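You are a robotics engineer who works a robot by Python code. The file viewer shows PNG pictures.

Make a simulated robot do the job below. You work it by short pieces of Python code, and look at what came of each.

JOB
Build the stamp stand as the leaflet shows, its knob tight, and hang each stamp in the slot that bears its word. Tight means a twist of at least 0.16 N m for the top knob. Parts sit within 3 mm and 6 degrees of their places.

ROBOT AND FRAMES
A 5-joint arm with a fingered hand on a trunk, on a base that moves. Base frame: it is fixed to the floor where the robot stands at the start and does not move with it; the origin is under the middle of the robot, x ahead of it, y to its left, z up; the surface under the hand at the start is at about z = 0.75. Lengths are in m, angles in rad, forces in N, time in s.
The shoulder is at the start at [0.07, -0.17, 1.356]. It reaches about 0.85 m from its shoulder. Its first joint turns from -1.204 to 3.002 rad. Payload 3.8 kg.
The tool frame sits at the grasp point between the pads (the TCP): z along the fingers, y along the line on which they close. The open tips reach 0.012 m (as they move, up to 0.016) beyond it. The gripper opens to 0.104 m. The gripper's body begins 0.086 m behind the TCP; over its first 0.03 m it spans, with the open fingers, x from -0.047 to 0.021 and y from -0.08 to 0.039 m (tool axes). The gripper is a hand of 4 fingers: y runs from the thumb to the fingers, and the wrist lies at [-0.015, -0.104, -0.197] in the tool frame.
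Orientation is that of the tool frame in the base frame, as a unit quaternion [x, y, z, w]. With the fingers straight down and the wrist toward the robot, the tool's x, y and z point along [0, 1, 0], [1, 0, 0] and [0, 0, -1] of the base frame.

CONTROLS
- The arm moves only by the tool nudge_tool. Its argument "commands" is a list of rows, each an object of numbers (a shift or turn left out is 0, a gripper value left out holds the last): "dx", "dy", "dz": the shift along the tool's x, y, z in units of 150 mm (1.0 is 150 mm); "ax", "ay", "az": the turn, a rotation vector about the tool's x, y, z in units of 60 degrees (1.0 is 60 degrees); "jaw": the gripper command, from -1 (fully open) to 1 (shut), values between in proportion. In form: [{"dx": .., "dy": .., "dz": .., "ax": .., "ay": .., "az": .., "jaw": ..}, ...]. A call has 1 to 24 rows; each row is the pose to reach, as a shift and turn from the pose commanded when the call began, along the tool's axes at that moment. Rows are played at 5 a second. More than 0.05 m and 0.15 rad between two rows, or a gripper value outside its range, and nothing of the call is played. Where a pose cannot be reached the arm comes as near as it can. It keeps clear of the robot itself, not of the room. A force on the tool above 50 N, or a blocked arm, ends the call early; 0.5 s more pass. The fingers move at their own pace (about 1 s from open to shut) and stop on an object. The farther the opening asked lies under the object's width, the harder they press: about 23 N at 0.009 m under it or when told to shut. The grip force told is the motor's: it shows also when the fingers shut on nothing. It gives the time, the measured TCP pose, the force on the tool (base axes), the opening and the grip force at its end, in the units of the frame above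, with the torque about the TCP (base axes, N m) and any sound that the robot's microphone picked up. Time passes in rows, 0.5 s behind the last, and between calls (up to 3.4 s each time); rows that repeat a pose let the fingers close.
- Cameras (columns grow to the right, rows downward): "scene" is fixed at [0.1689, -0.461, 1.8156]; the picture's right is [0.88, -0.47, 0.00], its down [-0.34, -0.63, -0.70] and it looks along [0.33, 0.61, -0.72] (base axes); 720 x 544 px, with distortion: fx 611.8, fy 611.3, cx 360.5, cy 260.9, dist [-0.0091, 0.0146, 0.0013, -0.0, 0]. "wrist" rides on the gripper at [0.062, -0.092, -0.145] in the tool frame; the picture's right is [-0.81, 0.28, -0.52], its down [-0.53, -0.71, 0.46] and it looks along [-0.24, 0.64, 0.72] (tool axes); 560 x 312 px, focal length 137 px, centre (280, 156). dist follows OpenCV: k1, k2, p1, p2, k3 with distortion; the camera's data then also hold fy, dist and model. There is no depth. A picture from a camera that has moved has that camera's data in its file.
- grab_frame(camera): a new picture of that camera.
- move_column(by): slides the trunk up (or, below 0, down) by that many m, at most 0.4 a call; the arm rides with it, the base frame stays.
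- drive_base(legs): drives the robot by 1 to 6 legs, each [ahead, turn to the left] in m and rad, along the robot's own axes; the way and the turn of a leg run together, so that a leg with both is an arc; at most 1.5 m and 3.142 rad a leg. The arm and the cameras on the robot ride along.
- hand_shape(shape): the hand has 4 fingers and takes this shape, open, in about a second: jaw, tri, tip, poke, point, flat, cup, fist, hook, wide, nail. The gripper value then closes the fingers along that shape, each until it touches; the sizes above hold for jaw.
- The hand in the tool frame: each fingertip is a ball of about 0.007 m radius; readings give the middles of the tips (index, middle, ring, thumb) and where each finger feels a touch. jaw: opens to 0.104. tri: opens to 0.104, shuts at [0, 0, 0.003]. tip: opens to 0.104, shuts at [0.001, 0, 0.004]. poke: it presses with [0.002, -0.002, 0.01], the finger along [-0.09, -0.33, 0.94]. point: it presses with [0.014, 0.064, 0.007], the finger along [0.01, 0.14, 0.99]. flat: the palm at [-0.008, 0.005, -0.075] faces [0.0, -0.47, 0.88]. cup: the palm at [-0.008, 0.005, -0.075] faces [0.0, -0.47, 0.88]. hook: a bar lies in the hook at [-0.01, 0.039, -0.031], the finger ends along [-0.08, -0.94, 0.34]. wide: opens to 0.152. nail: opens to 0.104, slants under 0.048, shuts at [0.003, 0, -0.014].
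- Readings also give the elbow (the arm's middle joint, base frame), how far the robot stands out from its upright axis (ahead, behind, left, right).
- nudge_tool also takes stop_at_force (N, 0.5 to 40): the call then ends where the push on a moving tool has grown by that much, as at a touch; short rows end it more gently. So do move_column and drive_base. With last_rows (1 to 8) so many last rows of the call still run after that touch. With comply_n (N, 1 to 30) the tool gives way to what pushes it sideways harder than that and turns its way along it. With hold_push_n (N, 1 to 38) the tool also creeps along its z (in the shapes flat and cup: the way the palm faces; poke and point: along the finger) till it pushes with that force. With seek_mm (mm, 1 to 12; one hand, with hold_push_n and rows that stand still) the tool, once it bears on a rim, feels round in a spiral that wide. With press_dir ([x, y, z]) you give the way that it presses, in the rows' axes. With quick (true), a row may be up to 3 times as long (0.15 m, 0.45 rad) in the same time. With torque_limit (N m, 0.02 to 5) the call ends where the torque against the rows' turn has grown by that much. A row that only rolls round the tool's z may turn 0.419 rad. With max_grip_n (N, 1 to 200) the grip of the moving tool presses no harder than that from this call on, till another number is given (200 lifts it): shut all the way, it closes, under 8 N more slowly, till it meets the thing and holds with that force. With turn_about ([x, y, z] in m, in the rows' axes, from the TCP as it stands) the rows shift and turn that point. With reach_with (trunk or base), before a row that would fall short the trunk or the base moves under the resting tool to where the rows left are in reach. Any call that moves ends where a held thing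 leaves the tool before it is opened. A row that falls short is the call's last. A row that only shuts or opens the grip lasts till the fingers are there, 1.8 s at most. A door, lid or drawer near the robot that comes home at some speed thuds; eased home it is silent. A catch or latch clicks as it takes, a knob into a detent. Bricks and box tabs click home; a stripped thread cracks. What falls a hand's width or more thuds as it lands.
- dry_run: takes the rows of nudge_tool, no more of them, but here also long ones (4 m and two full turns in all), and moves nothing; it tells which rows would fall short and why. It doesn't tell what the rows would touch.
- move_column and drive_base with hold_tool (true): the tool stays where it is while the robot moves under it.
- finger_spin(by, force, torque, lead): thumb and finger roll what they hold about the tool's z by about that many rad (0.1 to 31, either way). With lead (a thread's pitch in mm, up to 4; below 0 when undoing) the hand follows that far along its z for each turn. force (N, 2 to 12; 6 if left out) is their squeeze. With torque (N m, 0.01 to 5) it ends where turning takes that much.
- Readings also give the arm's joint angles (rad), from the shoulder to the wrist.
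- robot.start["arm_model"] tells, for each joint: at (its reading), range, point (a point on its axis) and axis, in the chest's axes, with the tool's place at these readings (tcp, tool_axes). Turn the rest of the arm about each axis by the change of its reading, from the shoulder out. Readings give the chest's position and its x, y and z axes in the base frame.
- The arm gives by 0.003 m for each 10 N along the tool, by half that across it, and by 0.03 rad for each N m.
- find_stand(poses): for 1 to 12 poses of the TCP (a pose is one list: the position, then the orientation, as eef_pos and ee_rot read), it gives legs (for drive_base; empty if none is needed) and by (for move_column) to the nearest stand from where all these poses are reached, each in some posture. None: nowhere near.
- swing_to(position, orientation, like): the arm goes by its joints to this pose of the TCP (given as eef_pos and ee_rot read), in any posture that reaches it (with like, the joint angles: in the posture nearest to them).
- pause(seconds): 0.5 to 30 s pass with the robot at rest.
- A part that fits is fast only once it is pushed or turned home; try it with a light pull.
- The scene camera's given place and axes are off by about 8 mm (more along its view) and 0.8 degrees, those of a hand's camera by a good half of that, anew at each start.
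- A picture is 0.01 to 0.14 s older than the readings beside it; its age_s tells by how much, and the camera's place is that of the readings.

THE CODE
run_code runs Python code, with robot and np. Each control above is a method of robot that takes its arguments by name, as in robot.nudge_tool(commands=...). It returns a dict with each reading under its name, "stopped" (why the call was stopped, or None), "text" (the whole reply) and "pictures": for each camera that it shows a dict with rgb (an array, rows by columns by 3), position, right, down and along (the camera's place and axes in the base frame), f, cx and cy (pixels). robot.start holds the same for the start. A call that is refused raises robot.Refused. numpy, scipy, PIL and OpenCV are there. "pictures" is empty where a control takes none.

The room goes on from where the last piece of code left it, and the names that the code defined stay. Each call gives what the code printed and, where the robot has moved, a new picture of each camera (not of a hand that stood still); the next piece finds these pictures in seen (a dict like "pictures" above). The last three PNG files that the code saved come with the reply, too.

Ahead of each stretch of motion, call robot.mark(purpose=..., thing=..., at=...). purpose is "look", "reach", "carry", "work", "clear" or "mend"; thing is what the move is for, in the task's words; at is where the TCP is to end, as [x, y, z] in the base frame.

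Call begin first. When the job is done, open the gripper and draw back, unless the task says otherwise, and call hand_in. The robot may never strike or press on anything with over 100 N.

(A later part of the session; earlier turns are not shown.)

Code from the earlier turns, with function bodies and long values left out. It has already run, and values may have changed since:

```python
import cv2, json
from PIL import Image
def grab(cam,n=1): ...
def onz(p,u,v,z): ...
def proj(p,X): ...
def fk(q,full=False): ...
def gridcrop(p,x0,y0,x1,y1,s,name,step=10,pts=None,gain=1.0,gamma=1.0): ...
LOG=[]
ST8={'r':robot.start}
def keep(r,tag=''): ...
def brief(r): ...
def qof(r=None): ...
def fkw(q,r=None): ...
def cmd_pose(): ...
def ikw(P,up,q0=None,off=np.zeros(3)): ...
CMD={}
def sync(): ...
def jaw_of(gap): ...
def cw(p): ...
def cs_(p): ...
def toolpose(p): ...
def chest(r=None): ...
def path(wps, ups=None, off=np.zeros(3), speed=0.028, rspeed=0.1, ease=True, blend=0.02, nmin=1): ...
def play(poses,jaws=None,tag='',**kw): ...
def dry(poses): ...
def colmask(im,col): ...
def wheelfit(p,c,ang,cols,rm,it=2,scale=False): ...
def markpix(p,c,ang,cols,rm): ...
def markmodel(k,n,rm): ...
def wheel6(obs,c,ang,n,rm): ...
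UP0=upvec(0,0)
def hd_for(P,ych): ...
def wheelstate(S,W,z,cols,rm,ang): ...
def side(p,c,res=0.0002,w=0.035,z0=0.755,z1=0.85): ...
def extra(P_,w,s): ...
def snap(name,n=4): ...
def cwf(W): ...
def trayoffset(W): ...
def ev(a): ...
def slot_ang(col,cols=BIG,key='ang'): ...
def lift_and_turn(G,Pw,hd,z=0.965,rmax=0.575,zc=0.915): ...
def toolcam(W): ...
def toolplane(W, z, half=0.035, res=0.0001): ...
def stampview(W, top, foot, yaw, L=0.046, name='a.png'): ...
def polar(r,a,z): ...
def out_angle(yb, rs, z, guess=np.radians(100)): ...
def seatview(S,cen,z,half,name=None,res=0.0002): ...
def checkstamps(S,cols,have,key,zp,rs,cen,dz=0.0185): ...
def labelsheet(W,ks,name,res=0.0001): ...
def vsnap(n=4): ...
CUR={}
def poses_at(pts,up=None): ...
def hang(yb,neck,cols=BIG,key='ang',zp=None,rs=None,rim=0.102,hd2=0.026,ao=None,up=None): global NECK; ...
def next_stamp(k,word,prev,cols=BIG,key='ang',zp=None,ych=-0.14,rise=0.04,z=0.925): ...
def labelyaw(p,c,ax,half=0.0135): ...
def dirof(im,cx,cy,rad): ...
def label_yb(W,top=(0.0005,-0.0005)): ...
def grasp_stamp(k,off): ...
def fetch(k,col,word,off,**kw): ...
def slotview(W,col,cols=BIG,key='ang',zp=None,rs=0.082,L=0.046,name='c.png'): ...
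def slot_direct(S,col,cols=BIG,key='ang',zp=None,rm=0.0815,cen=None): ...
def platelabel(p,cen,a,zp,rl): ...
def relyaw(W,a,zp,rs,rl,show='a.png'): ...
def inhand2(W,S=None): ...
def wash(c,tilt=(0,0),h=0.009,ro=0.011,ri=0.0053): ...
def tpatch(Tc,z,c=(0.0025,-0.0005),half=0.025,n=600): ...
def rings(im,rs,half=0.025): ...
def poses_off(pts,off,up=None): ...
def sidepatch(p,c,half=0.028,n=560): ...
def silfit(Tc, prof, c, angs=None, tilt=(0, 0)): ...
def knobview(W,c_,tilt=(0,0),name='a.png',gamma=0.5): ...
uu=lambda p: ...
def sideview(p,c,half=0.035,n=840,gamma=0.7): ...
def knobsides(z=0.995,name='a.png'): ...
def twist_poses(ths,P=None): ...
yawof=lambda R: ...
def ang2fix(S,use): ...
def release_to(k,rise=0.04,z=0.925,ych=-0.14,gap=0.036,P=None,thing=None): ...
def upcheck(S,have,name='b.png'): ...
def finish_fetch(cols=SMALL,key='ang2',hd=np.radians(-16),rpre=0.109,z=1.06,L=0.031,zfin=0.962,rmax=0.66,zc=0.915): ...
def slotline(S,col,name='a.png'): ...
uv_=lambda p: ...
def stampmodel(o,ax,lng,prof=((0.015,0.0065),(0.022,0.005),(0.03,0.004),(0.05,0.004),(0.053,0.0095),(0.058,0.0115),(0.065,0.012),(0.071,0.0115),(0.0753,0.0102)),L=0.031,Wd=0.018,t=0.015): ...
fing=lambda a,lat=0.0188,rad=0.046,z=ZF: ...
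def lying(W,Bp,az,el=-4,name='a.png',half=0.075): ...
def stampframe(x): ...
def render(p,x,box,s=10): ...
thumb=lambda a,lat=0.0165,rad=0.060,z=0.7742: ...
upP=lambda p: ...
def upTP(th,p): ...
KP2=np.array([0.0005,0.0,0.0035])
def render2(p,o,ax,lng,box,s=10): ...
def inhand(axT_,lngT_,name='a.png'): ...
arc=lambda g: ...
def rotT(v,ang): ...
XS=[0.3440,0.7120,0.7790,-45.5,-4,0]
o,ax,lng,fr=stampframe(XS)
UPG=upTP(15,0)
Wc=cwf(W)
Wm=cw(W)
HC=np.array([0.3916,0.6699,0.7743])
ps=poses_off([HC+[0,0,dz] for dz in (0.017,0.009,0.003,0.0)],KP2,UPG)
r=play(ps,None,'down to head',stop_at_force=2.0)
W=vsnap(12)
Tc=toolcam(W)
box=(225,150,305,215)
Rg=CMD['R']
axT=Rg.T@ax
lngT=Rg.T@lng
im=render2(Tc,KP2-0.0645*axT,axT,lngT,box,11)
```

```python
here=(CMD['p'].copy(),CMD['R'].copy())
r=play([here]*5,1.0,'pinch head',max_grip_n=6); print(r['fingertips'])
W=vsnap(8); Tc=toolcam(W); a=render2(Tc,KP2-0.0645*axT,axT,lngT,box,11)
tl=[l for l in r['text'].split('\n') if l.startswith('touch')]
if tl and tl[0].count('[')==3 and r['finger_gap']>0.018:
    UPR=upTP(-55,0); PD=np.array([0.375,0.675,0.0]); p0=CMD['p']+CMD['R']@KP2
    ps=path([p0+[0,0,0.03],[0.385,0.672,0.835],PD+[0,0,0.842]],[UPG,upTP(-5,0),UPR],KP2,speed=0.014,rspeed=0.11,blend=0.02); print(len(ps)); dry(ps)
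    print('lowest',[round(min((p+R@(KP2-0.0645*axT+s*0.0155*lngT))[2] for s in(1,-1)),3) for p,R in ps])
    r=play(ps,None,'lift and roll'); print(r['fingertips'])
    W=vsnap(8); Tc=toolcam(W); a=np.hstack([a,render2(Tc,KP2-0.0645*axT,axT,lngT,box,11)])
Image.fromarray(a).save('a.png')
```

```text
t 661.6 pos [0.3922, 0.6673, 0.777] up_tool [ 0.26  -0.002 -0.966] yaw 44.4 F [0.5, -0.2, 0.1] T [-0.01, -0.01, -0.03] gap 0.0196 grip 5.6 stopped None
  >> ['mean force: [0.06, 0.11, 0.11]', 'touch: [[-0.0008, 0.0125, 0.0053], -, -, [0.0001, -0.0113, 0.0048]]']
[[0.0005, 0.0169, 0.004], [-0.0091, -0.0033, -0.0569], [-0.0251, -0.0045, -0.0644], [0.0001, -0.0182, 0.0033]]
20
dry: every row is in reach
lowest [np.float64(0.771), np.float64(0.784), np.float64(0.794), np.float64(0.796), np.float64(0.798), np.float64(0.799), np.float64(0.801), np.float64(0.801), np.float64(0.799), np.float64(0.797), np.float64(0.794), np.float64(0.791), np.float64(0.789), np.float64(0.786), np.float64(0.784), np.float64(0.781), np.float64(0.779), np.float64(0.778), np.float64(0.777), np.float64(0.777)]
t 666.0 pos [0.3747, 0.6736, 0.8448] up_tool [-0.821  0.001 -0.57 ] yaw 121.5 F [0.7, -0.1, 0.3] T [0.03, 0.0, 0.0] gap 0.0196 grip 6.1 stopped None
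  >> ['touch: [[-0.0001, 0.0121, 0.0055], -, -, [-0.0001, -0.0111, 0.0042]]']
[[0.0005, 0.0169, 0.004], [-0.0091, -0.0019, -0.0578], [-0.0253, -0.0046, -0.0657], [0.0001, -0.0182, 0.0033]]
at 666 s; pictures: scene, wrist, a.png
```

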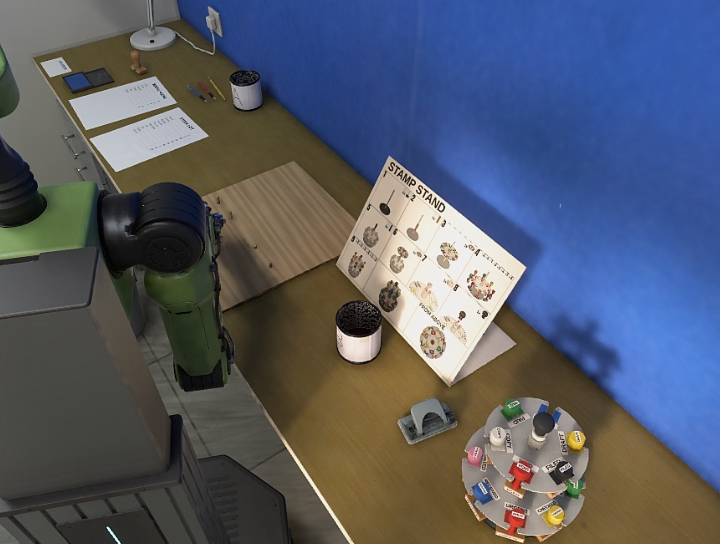

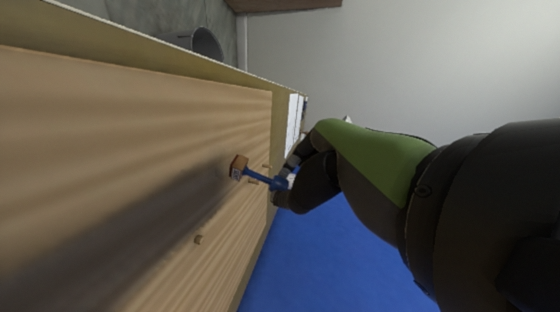

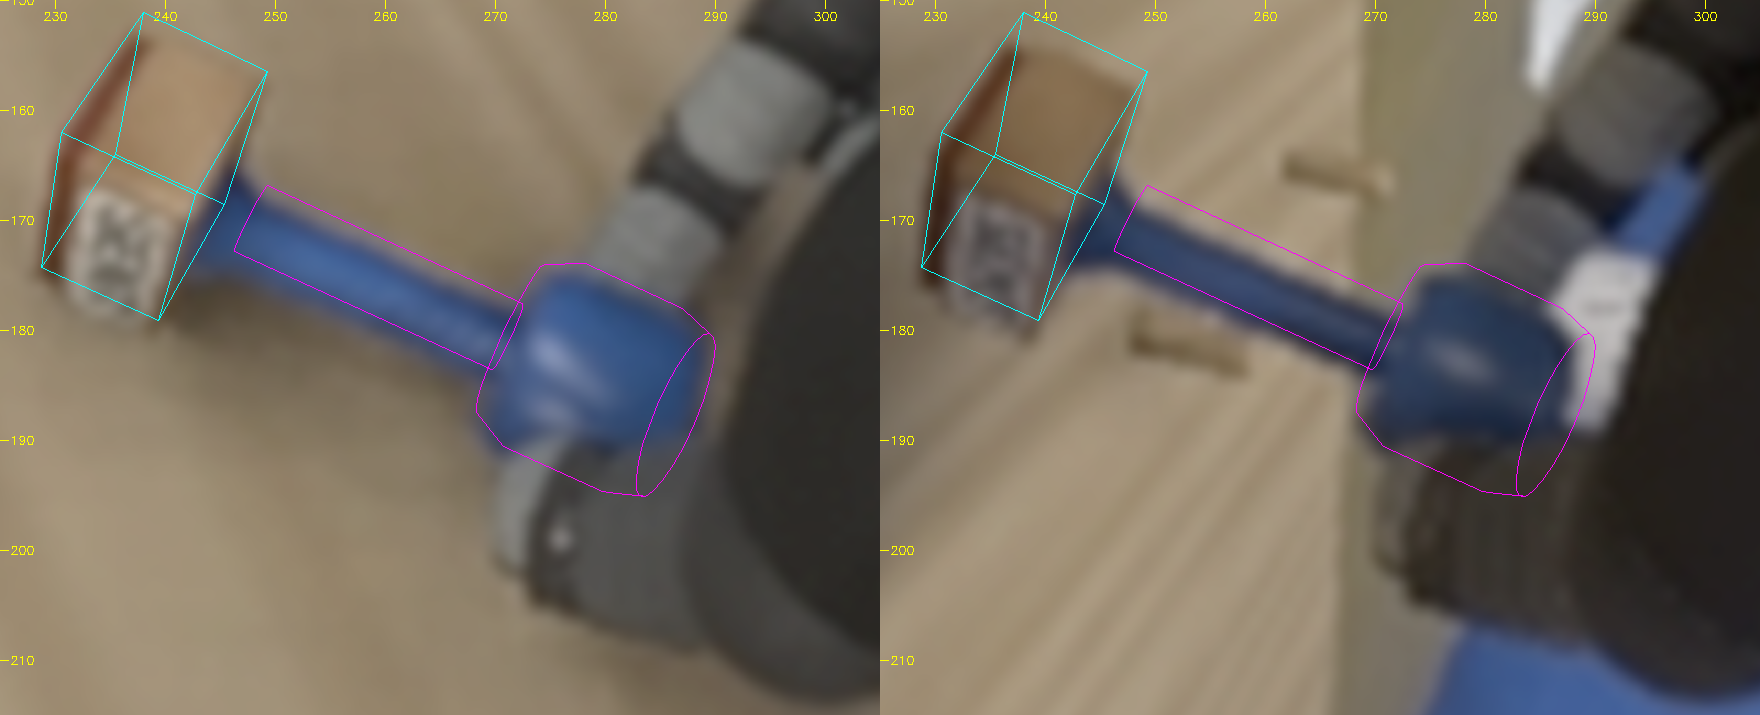

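```python
ps=poses_off([PD+[0,0,z] for z in (0.837,0.833,0.830,0.828,0.8265,0.825,0.8235,0.822)],KP2,UPR); dry(ps)
r=play(ps,None,'edge down',stop_at_force=1.6); print(r['fingertips'],CMD['p']+CMD['R']@KP2)
if r['stopped']:
    R_=CMD['R']; aw=R_@axT; g0=np.arccos(aw[2]); e=np.array([aw[0],aw[1],0]); e/=np.linalg.norm(e); print(np.degrees(g0),e)
    d0=np.radians(15.0); P0=CMD['p']+R_@KP2
    gs=[g0]*2+list(np.linspace(g0,np.radians(1.5),10)[1:])
    ps=poses_off([arc(g) for g in gs],KP2,UPR); dry(ps)
    r=play(ps,None,'pivot',hold_push_n=2,press_dir=[float(x) for x in R_.T@[0,0,-1.0]]); print(r['fingertips'],CMD['p']+CMD['R']@KP2)
W=vsnap(10); Tc=toolcam(W); upT=CMD['R'].T@[0,0,1.0]
Image.fromarray(np.hstack([gridcrop(W,*box,11,None,gamma=0.7),render2(Tc,KP2+[0.0005,0,0.0015]-0.0645*upT,upT,np.cross(upT,[0,1.0,0]),box,11)])).save('a.png')
```

```text
dry: every row is in reach
t 668.0 pos [0.3733, 0.6741, 0.8284] up_tool [-0.819  0.001 -0.574] yaw 121.6 F [-0.4, 0.6, 1.1] T [0.02, 0.0, 0.02] gap 0.0196 grip 6.4 stopped stopped in row 8: the force on the tool changed by as much as was asked; the commanded pose now lies on the row's line, as far along as the tool got
  >> ['touch: [[-0.0001, 0.0129, 0.0047], -, -, [0.0005, -0.0112, 0.0031]]', "stopped in row 8: the force on the tool changed by as much as was asked; the commanded pose now lies on the row's line, as far along as the tool got"]
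[[0.0005, 0.0169, 0.004], [-0.0091, -0.0019, -0.0578], [-0.0253, -0.0046, -0.0657], [0.0001, -0.0182, 0.0033]] [0.3748 0.675  0.826 ]
23.994709770258318 [0.8542 0.5199 0.    ]
dry: every row is in reach
t 670.7 pos [0.3499, 0.6584, 0.8254] up_tool [-0.821 -0.    -0.571] yaw 122.6 F [-0.4, -0.4, 1.1] T [-0.02, 0.0, 0.04] gap 0.0207 grip 2.9 stopped None
  >> ['touch: [[-0.0009, 0.0106, 0.0052], -, -, [-0.0013, -0.0104, 0.0038]]']
[[-0.0003, 0.0167, 0.0035], [-0.0087, -0.0044, -0.0554], [-0.025, -0.0055, -0.0622], [-0.0003, -0.0173, 0.0025]] [0.3536 0.6612 0.8226]
at 671 s; pictures: scene, wrist, a.png
```

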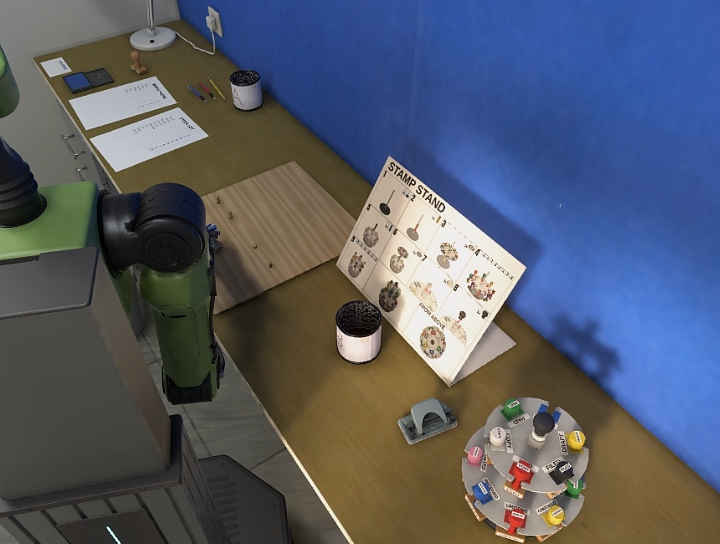

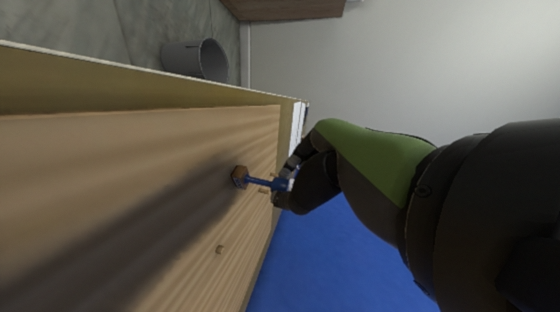

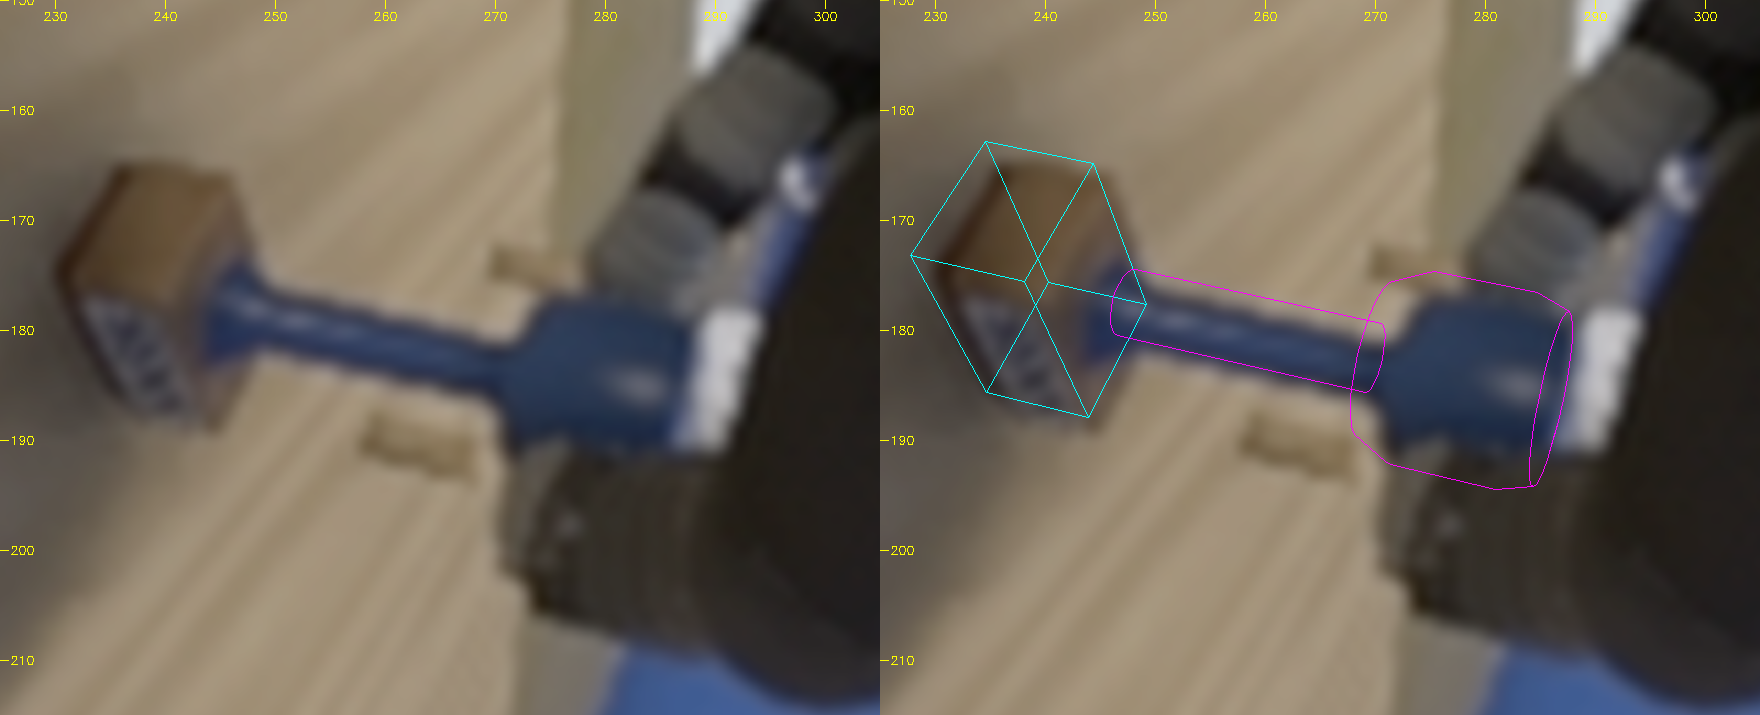

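```python
hw=CMD['p']+CMD['R']@(KP2+[-0.002,0,0.003]); print(hw); hw[2]=0.8282; here=(CMD['p'].copy(),CMD['R'].copy())
ps=path([hw],UP0,KP2,speed=0.02,rspeed=0.12); print(len(ps)); dry([here]*2+ps)
r=play([here]*2+ps,jaw_of(0.044),'unroll'); print(r['fingertips'])
W=vsnap(10); CUR['Wr4']=W; stampview(W,(0.0005,-0.0005),(0.0005,-0.0005),np.radians(-40),L=0.031); print(np.degrees(label_yb(W)))
```

```text
[0.3566 0.6632 0.8225]
13
dry: every row is in reach
t 674.9 pos [0.3561, 0.6639, 0.8318] up_tool [ 0.001  0.004 -1.   ] yaw 70.2 F [0.3, 0.0, 0.0] T [0.0, -0.04, -0.01] gap 0.0444 grip 0.1 stopped None
[[0.0004, 0.0293, 0.0036], [-0.0087, -0.0032, -0.0471], [-0.0255, -0.0068, -0.0548], [0.0, -0.0291, 0.0032]]
-38.914573933667555
at 675 s; pictures: scene, wrist, a.png
```

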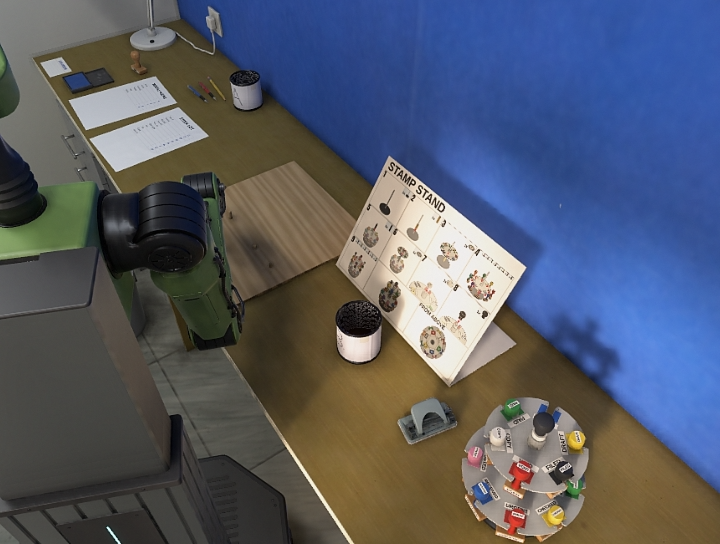

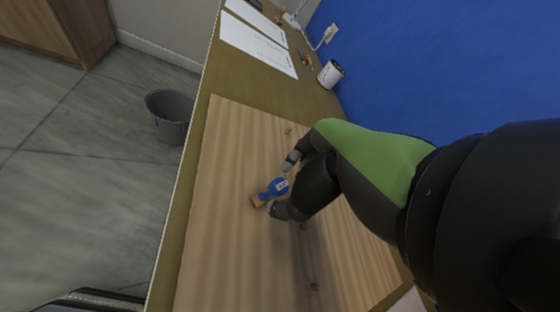

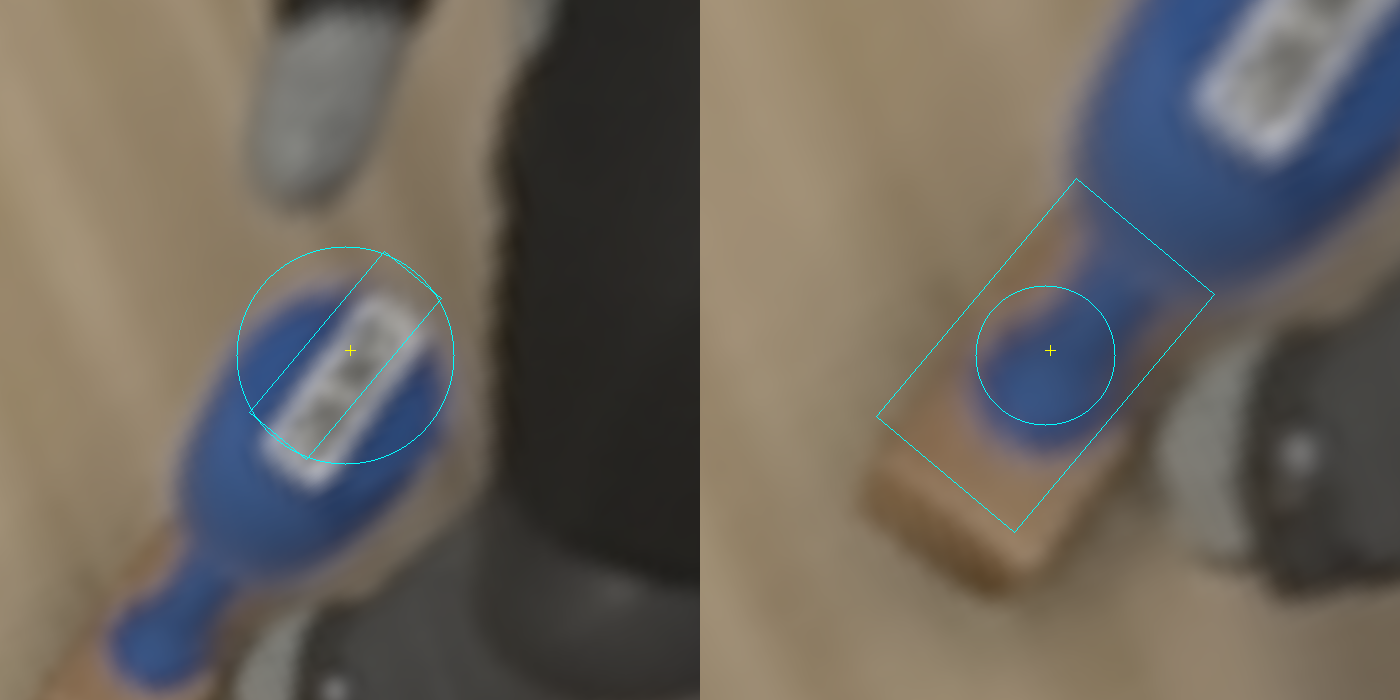

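```python
p1=CMD['p']+CMD['R']@np.array([0.0003,-0.0036,0.0005]); ps=poses_off([p1],np.zeros(3))
r=play(ps,jaw_of(0.032),'centre')
r=keep(robot.finger_spin(by=2.07,force=4),'spin stamp'); sync(); brief(r); print(r['text'].split('\n')[-3:],r['fingertips'])
W=vsnap(10); CUR['Wr5']=W; yb=label_yb(W); print(np.degrees(yb)); stampview(W,(0.0005,-0.0005),(0.0005,-0.0005),yb,L=0.031)
```

```text
t 675.6 pos [0.3558, 0.6605, 0.8315] up_tool [ 0.001  0.004 -1.   ] yaw 70.3 F [0.5, 0.4, 0.6] T [0.01, -0.02, -0.01] gap 0.0356 grip 2.6 stopped None
t 690.2 pos [0.3557, 0.6606, 0.8314] up_tool [ 0.001  0.004 -1.   ] yaw 70.3 F [0.2, -0.7, 0.7] T [-0.02, 0.01, 0.0] gap 0.0226 grip 0.0 stopped it turns too hard, or the strokes slip, at about 0.01 N m
['fingers rolled: 1.972', 'strokes: 6', 'stopped: it turns too hard, or the strokes slip, at about 0.01 N m'] [[0.0091, 0.0184, 0.0034], [-0.0081, -0.0031, -0.047], [-0.0255, -0.0068, -0.0548], [-0.0069, -0.0198, 0.003]]
25.07685377108426
at 690 s; pictures: scene, wrist, a.png
```

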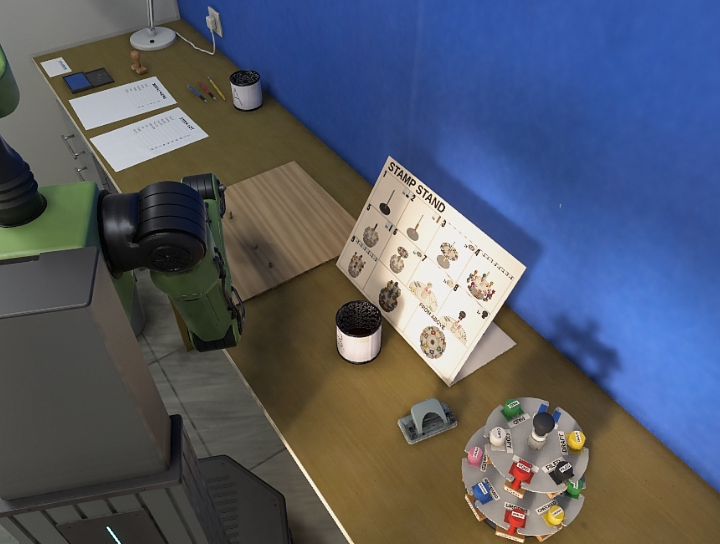

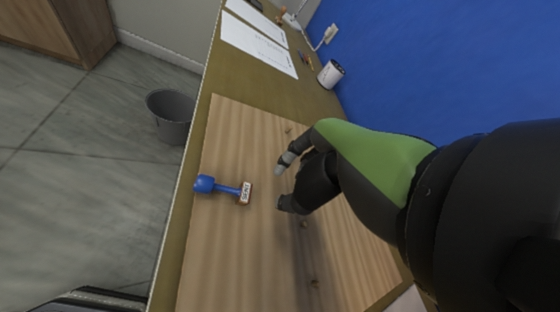

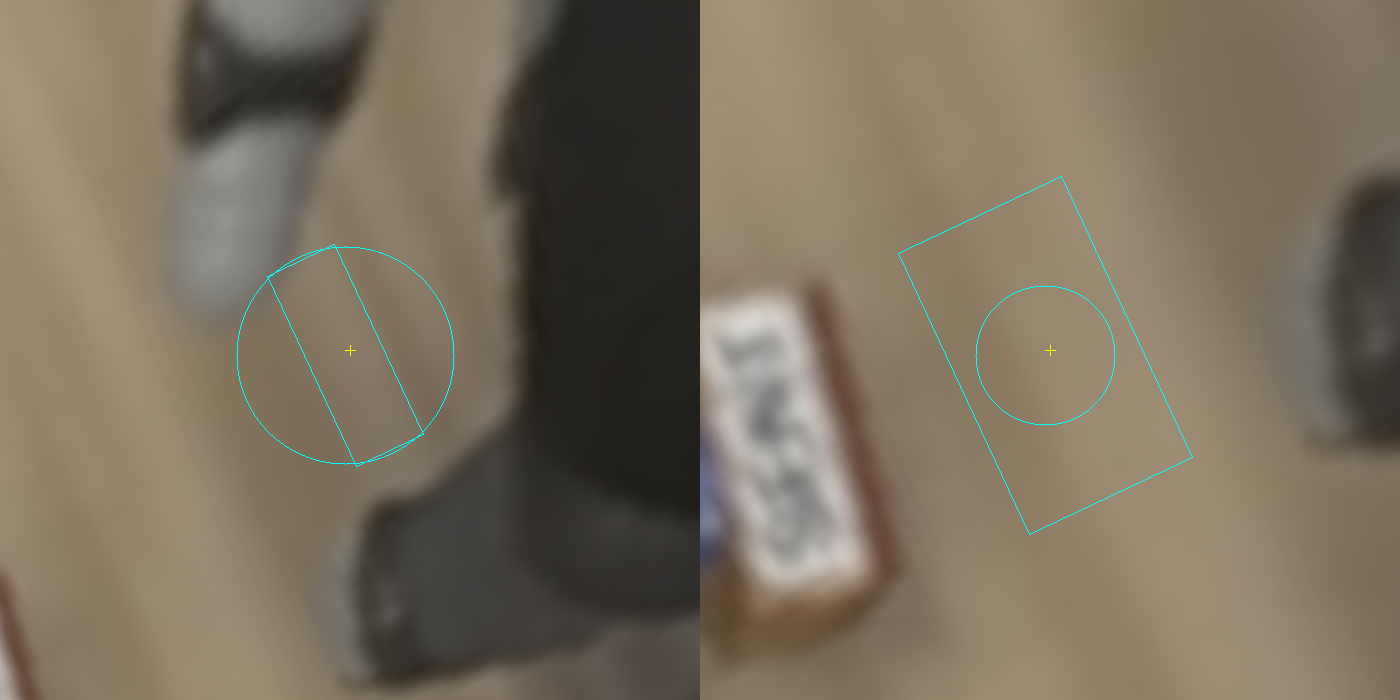

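```python
W=vsnap(12); CUR['Wf3']=W; Wc=cwf(W)
hh=onz(Wc,204,184,0.7742); bb=onz(Wc,245.5,192,0.7804); print(hh,bb,uv_(hh),np.degrees(np.arctan2(*(hh-bb)[[1,0]])),np.linalg.norm(hh-bb))
for v in (150,200,250): pass
az=np.degrees(np.arctan2(*(hh-bb)[[1,0]])); XS=[0,0,0,az,2.5,90]; o,ax,lng,fr=stampframe(XS); o=hh-0.0645*ax; box=(185,160,265,220)
Image.fromarray(np.hstack([gridcrop(W,*box,11,None,gamma=0.8),render2(Wc,o,ax,lng,box,11)])).save('a.png')
print('tray edge',uv_(onz(Wc,196,180,0.7624)),'desk edge',uv_(onz(Wc,180,180,0.7545)))
c,Rc=chest(); q=qof()
for th in (5,0,-5,-10):
    q,ok,sv=ikw(hh,upTP(th,0),q,KP2); p,R=fkw(q); print(th,ok,q.round(2),'yaw %.1f'%yawof(R))
for Pd in ([0.36,0.70,0.827],[0.42,0.685,0.827],[0.47,0.70,0.827]):
    q=qof()
    for th in (0,20,40,60,75,85):
        q,ok,sv=ikw(np.array(Pd),upTP(th,0),q,KP2); p,R,pts,axs=fk(q,True); pts=pts@Rc.T+c; R=Rc@R; p=Rc@p+c
        if th in(0,75,85): print(Pd,th,ok,q.round(2),'yaw %.1f'%yawof(R),'elbow',pts[2].round(3),uv_(pts[2]).round(2),'wrist',pts[3].round(3),uv_(pts[3]).round(2))
```

```text
[0.2708 0.6628 0.7742] [0.3264 0.6583 0.7804] [0.0335 0.5628] 175.35976748558193 0.05611828265759045
tray edge [0.0237 0.5718] desk edge [0.005  0.5732]
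5 True [ 0.06 -0.15  1.86 -1.29 -0.1 ] yaw 78.0
0 True [ 0.07 -0.16  1.85 -1.3  -0.26] yaw 85.8
-5 True [ 0.07 -0.17  1.85 -1.3  -0.43] yaw 93.4
-10 True [ 0.06 -0.19  1.86 -1.28 -0.59] yaw 100.5
[0.36, 0.7, 0.827] 0 True [ 0.28  0.01  1.79 -1.42  0.02] yaw 71.8 elbow [0.266 0.344 0.918] [-0.01  0.25] wrist [0.342 0.596 1.028] [0.1  0.49]
[0.36, 0.7, 0.827] 75 True [-0.13  0.08  1.69 -0.2   1.5 ] yaw 20.5 elbow [0.249 0.207 0.897] [-0.04  0.11] wrist [0.332 0.478 0.864] [0.07 0.37]
[0.36, 0.7, 0.827] 85 True [-0.12  0.08  1.55  0.07  1.6 ] yaw 20.3 elbow [0.248 0.211 0.897] [-0.04  0.12] wrist [0.332 0.475 0.829] [0.07 0.37]
[0.42, 0.685, 0.827] 0 True [ 0.29  0.14  1.77 -1.42  0.23] yaw 60.2 elbow [0.308 0.332 0.922] [0.03 0.23] wrist [0.382 0.587 1.028] [0.13 0.47]
[0.42, 0.685, 0.827] 75 True [-0.12  0.25  1.64 -0.17  1.67] yaw 19.6 elbow [0.303 0.195 0.906] [0.01 0.09] wrist [0.388 0.464 0.864] [0.13 0.35]
[0.42, 0.685, 0.827] 85 True [-0.1   0.24  1.5   0.1   1.76] yaw 20.5 elbow [0.301 0.201 0.905] [0.01 0.1 ] wrist [0.393 0.46  0.829] [0.13 0.35]
[0.47, 0.7, 0.827] 0 True [ 0.37  0.21  1.62 -1.38  0.33] yaw 53.1 elbow [0.337 0.349 0.938] [0.06 0.24] wrist [0.42  0.607 1.028] [0.17 0.49]
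[0.47, 0.7, 0.827] 75 True [-0.03  0.32  1.52 -0.14  1.74] yaw 17.5 elbow [0.334 0.216 0.914] [0.04 0.11] wrist [0.43  0.48  0.864] [0.17 0.36]
[0.47, 0.7, 0.827] 85 True [-0.01  0.31  1.37  0.14  1.83] yaw 18.9 elbow [0.332 0.224 0.913] [0.04 0.12] wrist [0.437 0.476 0.829] [0.18 0.36]
at 690 s; pictures: a.png
```

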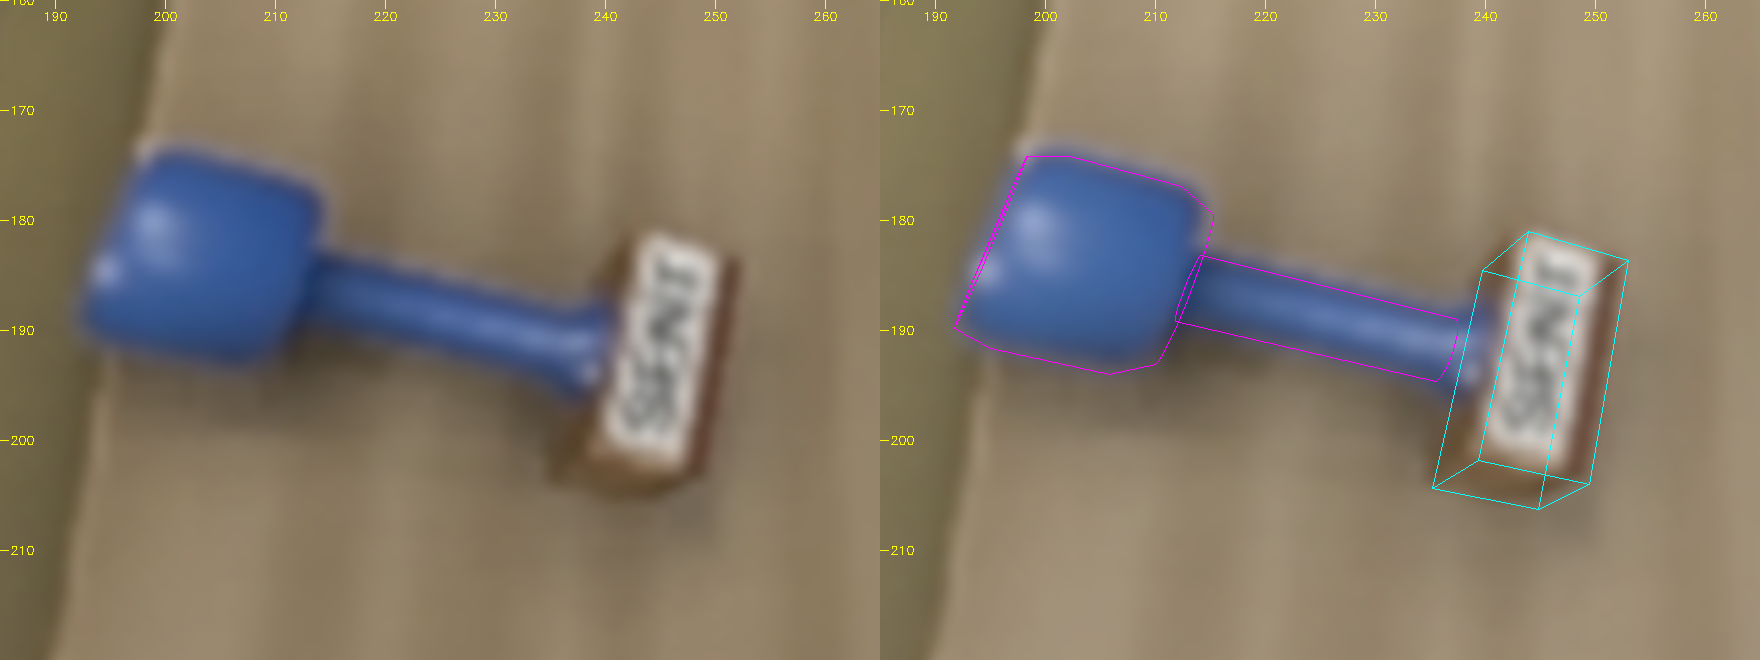

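```python
robot.mark(purpose='mend',thing='SENT stamp',at=[0.271,0.663,0.777])
HC=np.array([0.2706,0.6630,0.7735]); UPG=UP0
ps=path([HC+[0.012,0,0.05],HC+[0,0,0.024]],UPG,KP2,speed=0.02,blend=0.02); print(len(ps)); dry(ps)
r=play(ps,jaw_of(0.040),'over head'); print(r['fingertips'])
W=vsnap(12); CUR['Ws1']=W; Wc=cwf(W); box=(255,160,310,220)
print(CMD['p'],cmd_pose()[0],toolpose(W)[0])
Image.fromarray(np.hstack([gridcrop(W,*box,13,None,gamma=0.8),render2(Wc,o,ax,lng,box,13)])).save('a.png')
```

```text
6
dry: every row is in reach
t 692.0 pos [0.2716, 0.6633, 0.8009] up_tool [-0.002 -0.002 -1.   ] yaw 86.3 F [-0.8, 0.6, 0.7] T [-0.02, 0.0, 0.01] gap 0.0353 grip 0.0 stopped None
[[0.0007, 0.0263, 0.0038], [-0.0081, -0.0031, -0.047], [-0.0255, -0.0068, -0.0548], [0.0005, -0.0281, 0.0031]]
[0.2711 0.663  0.801 ] [0.2709 0.6634 0.801 ] [0.2717 0.6627 0.8014]
at 692 s; pictures: scene, wrist, a.png
```

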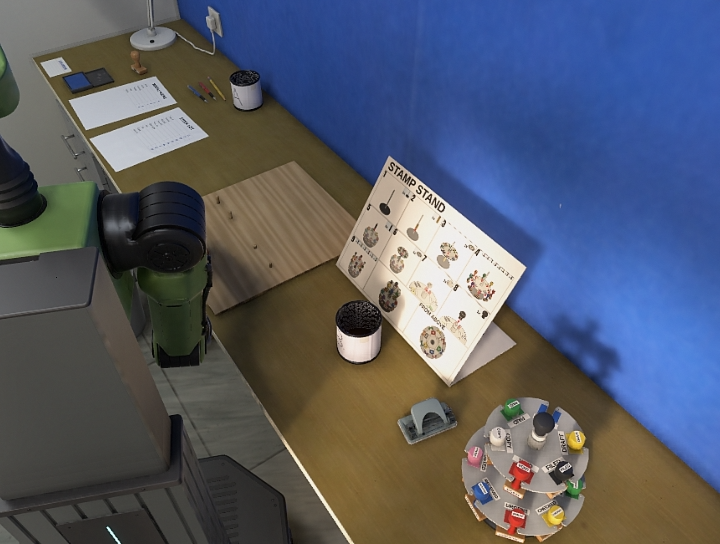

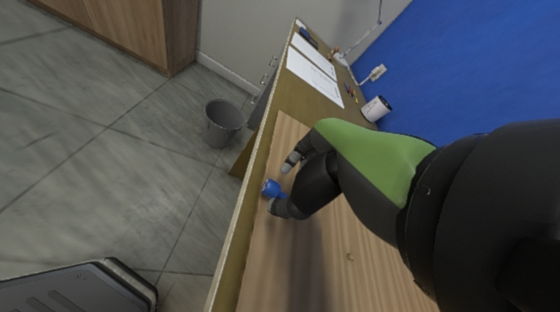

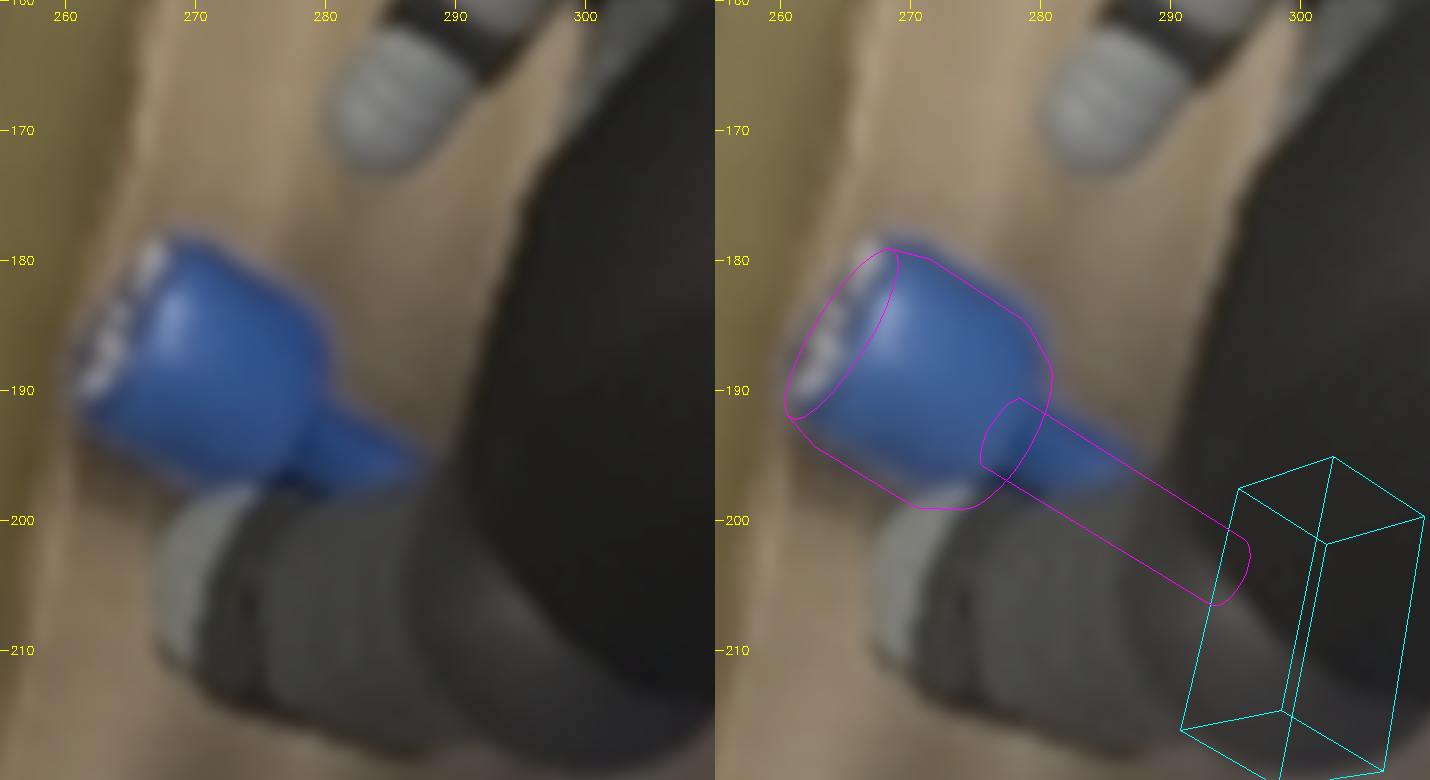

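```python
HC=np.array([0.2706,0.6645,0.7728])
ps=poses_off([HC+[0,0,dz] for dz in (0.017,0.009,0.003,0.0)],KP2,UPG); dry(ps)
r=play(ps,None,'down to head',stop_at_force=2.0); print(CMD['p']+CMD['R']@KP2)
here=(CMD['p'].copy(),CMD['R'].copy())
r=play([here]*5,1.0,'pinch head',max_grip_n=6); print(r['fingertips'])
W=vsnap(12); CUR['Ws2']=W; Tc=toolcam(W); box=(255,160,335,230)
Rg=CMD['R']; axT=Rg.T@ax; lngT=Rg.T@lng; print(axT,lngT)
im=render2(Tc,KP2-0.0645*axT,axT,lngT,box,11)
for t in np.array(r['fingertips'])[[0,3]].tolist()+[KP2.tolist()]: cv2.drawMarker(im,tuple(((proj(Tc,np.array(t)).ravel()-box[:2])*11).astype(int).tolist()),(255,255,0),0,14)
Image.fromarray(np.hstack([gridcrop(W,*box,11,None,gamma=0.8),im])).save('a.png')
```

```text
dry: every row is in reach
t 693.4 pos [0.272, 0.6642, 0.7756] up_tool [-0.    -0.004 -1.   ] yaw 85.9 F [-0.1, 0.7, 0.0] T [-0.02, -0.03, 0.0] gap 0.0353 grip 0.0 stopped None
[0.2706 0.6645 0.7728]
t 695.5 pos [0.2721, 0.6643, 0.7758] up_tool [-0.    -0.002 -1.   ] yaw 85.9 F [0.2, 0.3, 0.3] T [-0.01, -0.01, 0.0] gap 0.015 grip 6.1 stopped None
  >> ['mean force: [-0.08, 0.09, 0.19]', 'touch: [[0.0005, 0.01, 0.0039], -, -, [0.0003, -0.0147, 0.0042]]']
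[[0.0002, 0.0149, 0.0041], [-0.0082, -0.0035, -0.0565], [-0.025, -0.0061, -0.064], [0.0001, -0.0194, 0.003]]
[ 0.999   0.0097 -0.0436] [-0.0097  1.      0.    ]
at 696 s; pictures: scene, wrist, a.png
```

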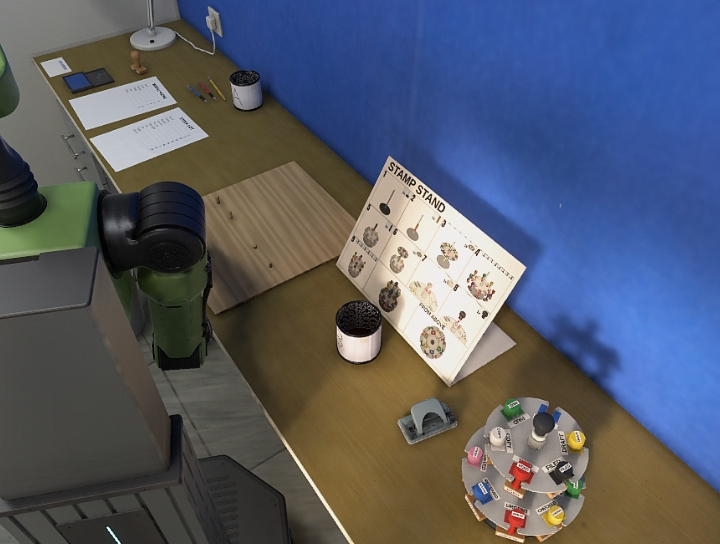

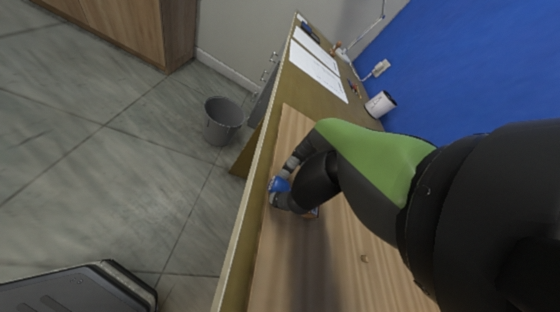

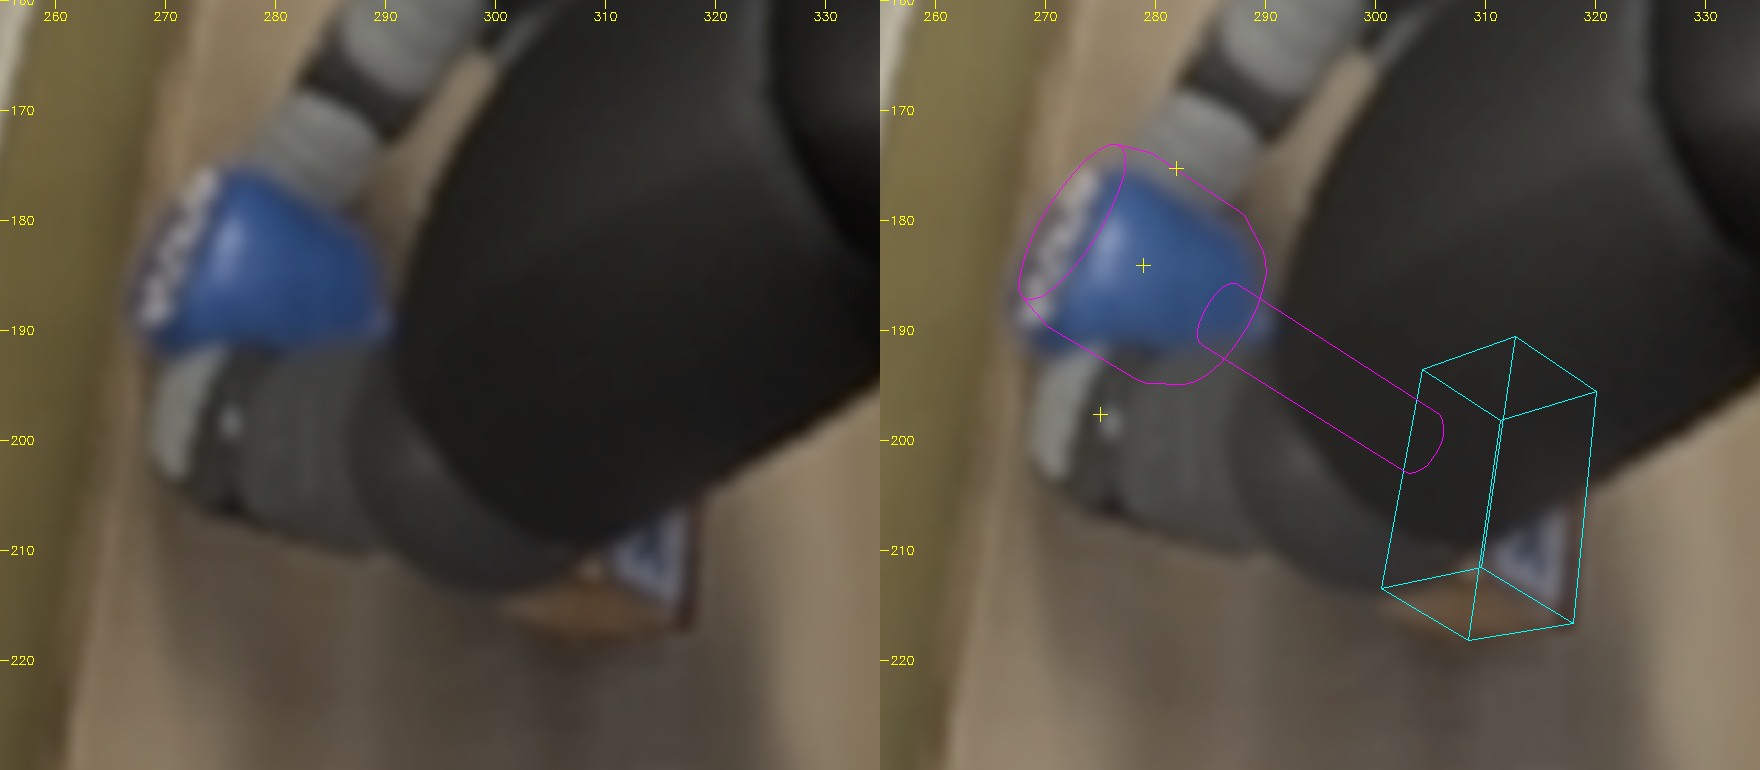

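```python
KP3=np.array([0.0003,-0.0023,0.0038]); axT=np.array([0.9986,-0.028,-0.0436]); lngT=np.array([0.028,1,0]); lngT/=np.linalg.norm(lngT)
UPR=upTP(85.5,-1.6); PD=np.array([0.465,0.69,0.0]); p0=CMD['p']+CMD['R']@KP3
ps=path([p0+[0.004,0,0.025],[0.37,0.68,0.84],PD+[0,0,0.843]],[UP0,upTP(25,0),UPR],KP3,speed=0.02,rspeed=0.11,blend=0.025); print(len(ps)); dry(ps)
print('lowest',[round(min((p+R@(KP3-0.0645*axT+s*0.009*np.array([0,0,1.])))[2] for s in(1,-1)),3).item() for p,R in ps])
print('hand low',[round((np.array([[x,y,z] for x in(-0.047,0.021) for y in(-0.08,0.039) for z in(-0.086,-0.129)])@R.T+p)[:,2].min(),3).item() for p,R in ps])
r=play(ps,None,'lift and roll'); print(r['fingertips'],r['elbow'])
W=vsnap(8); Tc=toolcam(W); S=grab('scene',8); R_=CMD['R']; hw=CMD['p']+R_@KP3; uv=proj(cs_(S),hw).ravel().astype(int); print(R_@axT)
Image.fromarray(np.hstack([render2(Tc,KP3-0.0645*axT,axT,lngT,(255,160,335,230),10),gridcrop(S,uv[0]-30,uv[1]-20,uv[0]+30,uv[1]+50,10,None,gamma=0.8)])).save('a.png')
```

```text
22
dry: every row is in reach
lowest [0.771, 0.785, 0.788, 0.79, 0.791, 0.793, 0.795, 0.796, 0.799, 0.8, 0.8, 0.796, 0.793, 0.789, 0.786, 0.783, 0.78, 0.779, 0.777, 0.777, 0.777, 0.778]
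hand low [0.873, 0.887, 0.891, 0.893, 0.894, 0.896, 0.897, 0.899, 0.9, 0.9, 0.898, 0.892, 0.885, 0.876, 0.867, 0.857, 0.847, 0.837, 0.826, 0.816, 0.806, 0.802]
t 700.4 pos [0.4684, 0.6874, 0.8426] up_tool [ 0.997 -0.026 -0.074] yaw 19.5 F [-0.1, -0.2, -0.1] T [0.03, 0.0, -0.01] gap 0.0161 grip 5.9 stopped None
  >> ['touch: [[-0.0001, 0.0113, 0.0057], -, -, [0.0003, -0.0125, 0.0037]]']
[[0.0002, 0.0149, 0.0041], [-0.0085, -0.0033, -0.0578], [-0.0247, -0.0047, -0.0652], [-0.0006, -0.018, 0.0031]] [0.3322, 0.211, 0.9162]
[-0.0117  0.0329  0.9993]
at 700 s; pictures: scene, wrist, a.png
```

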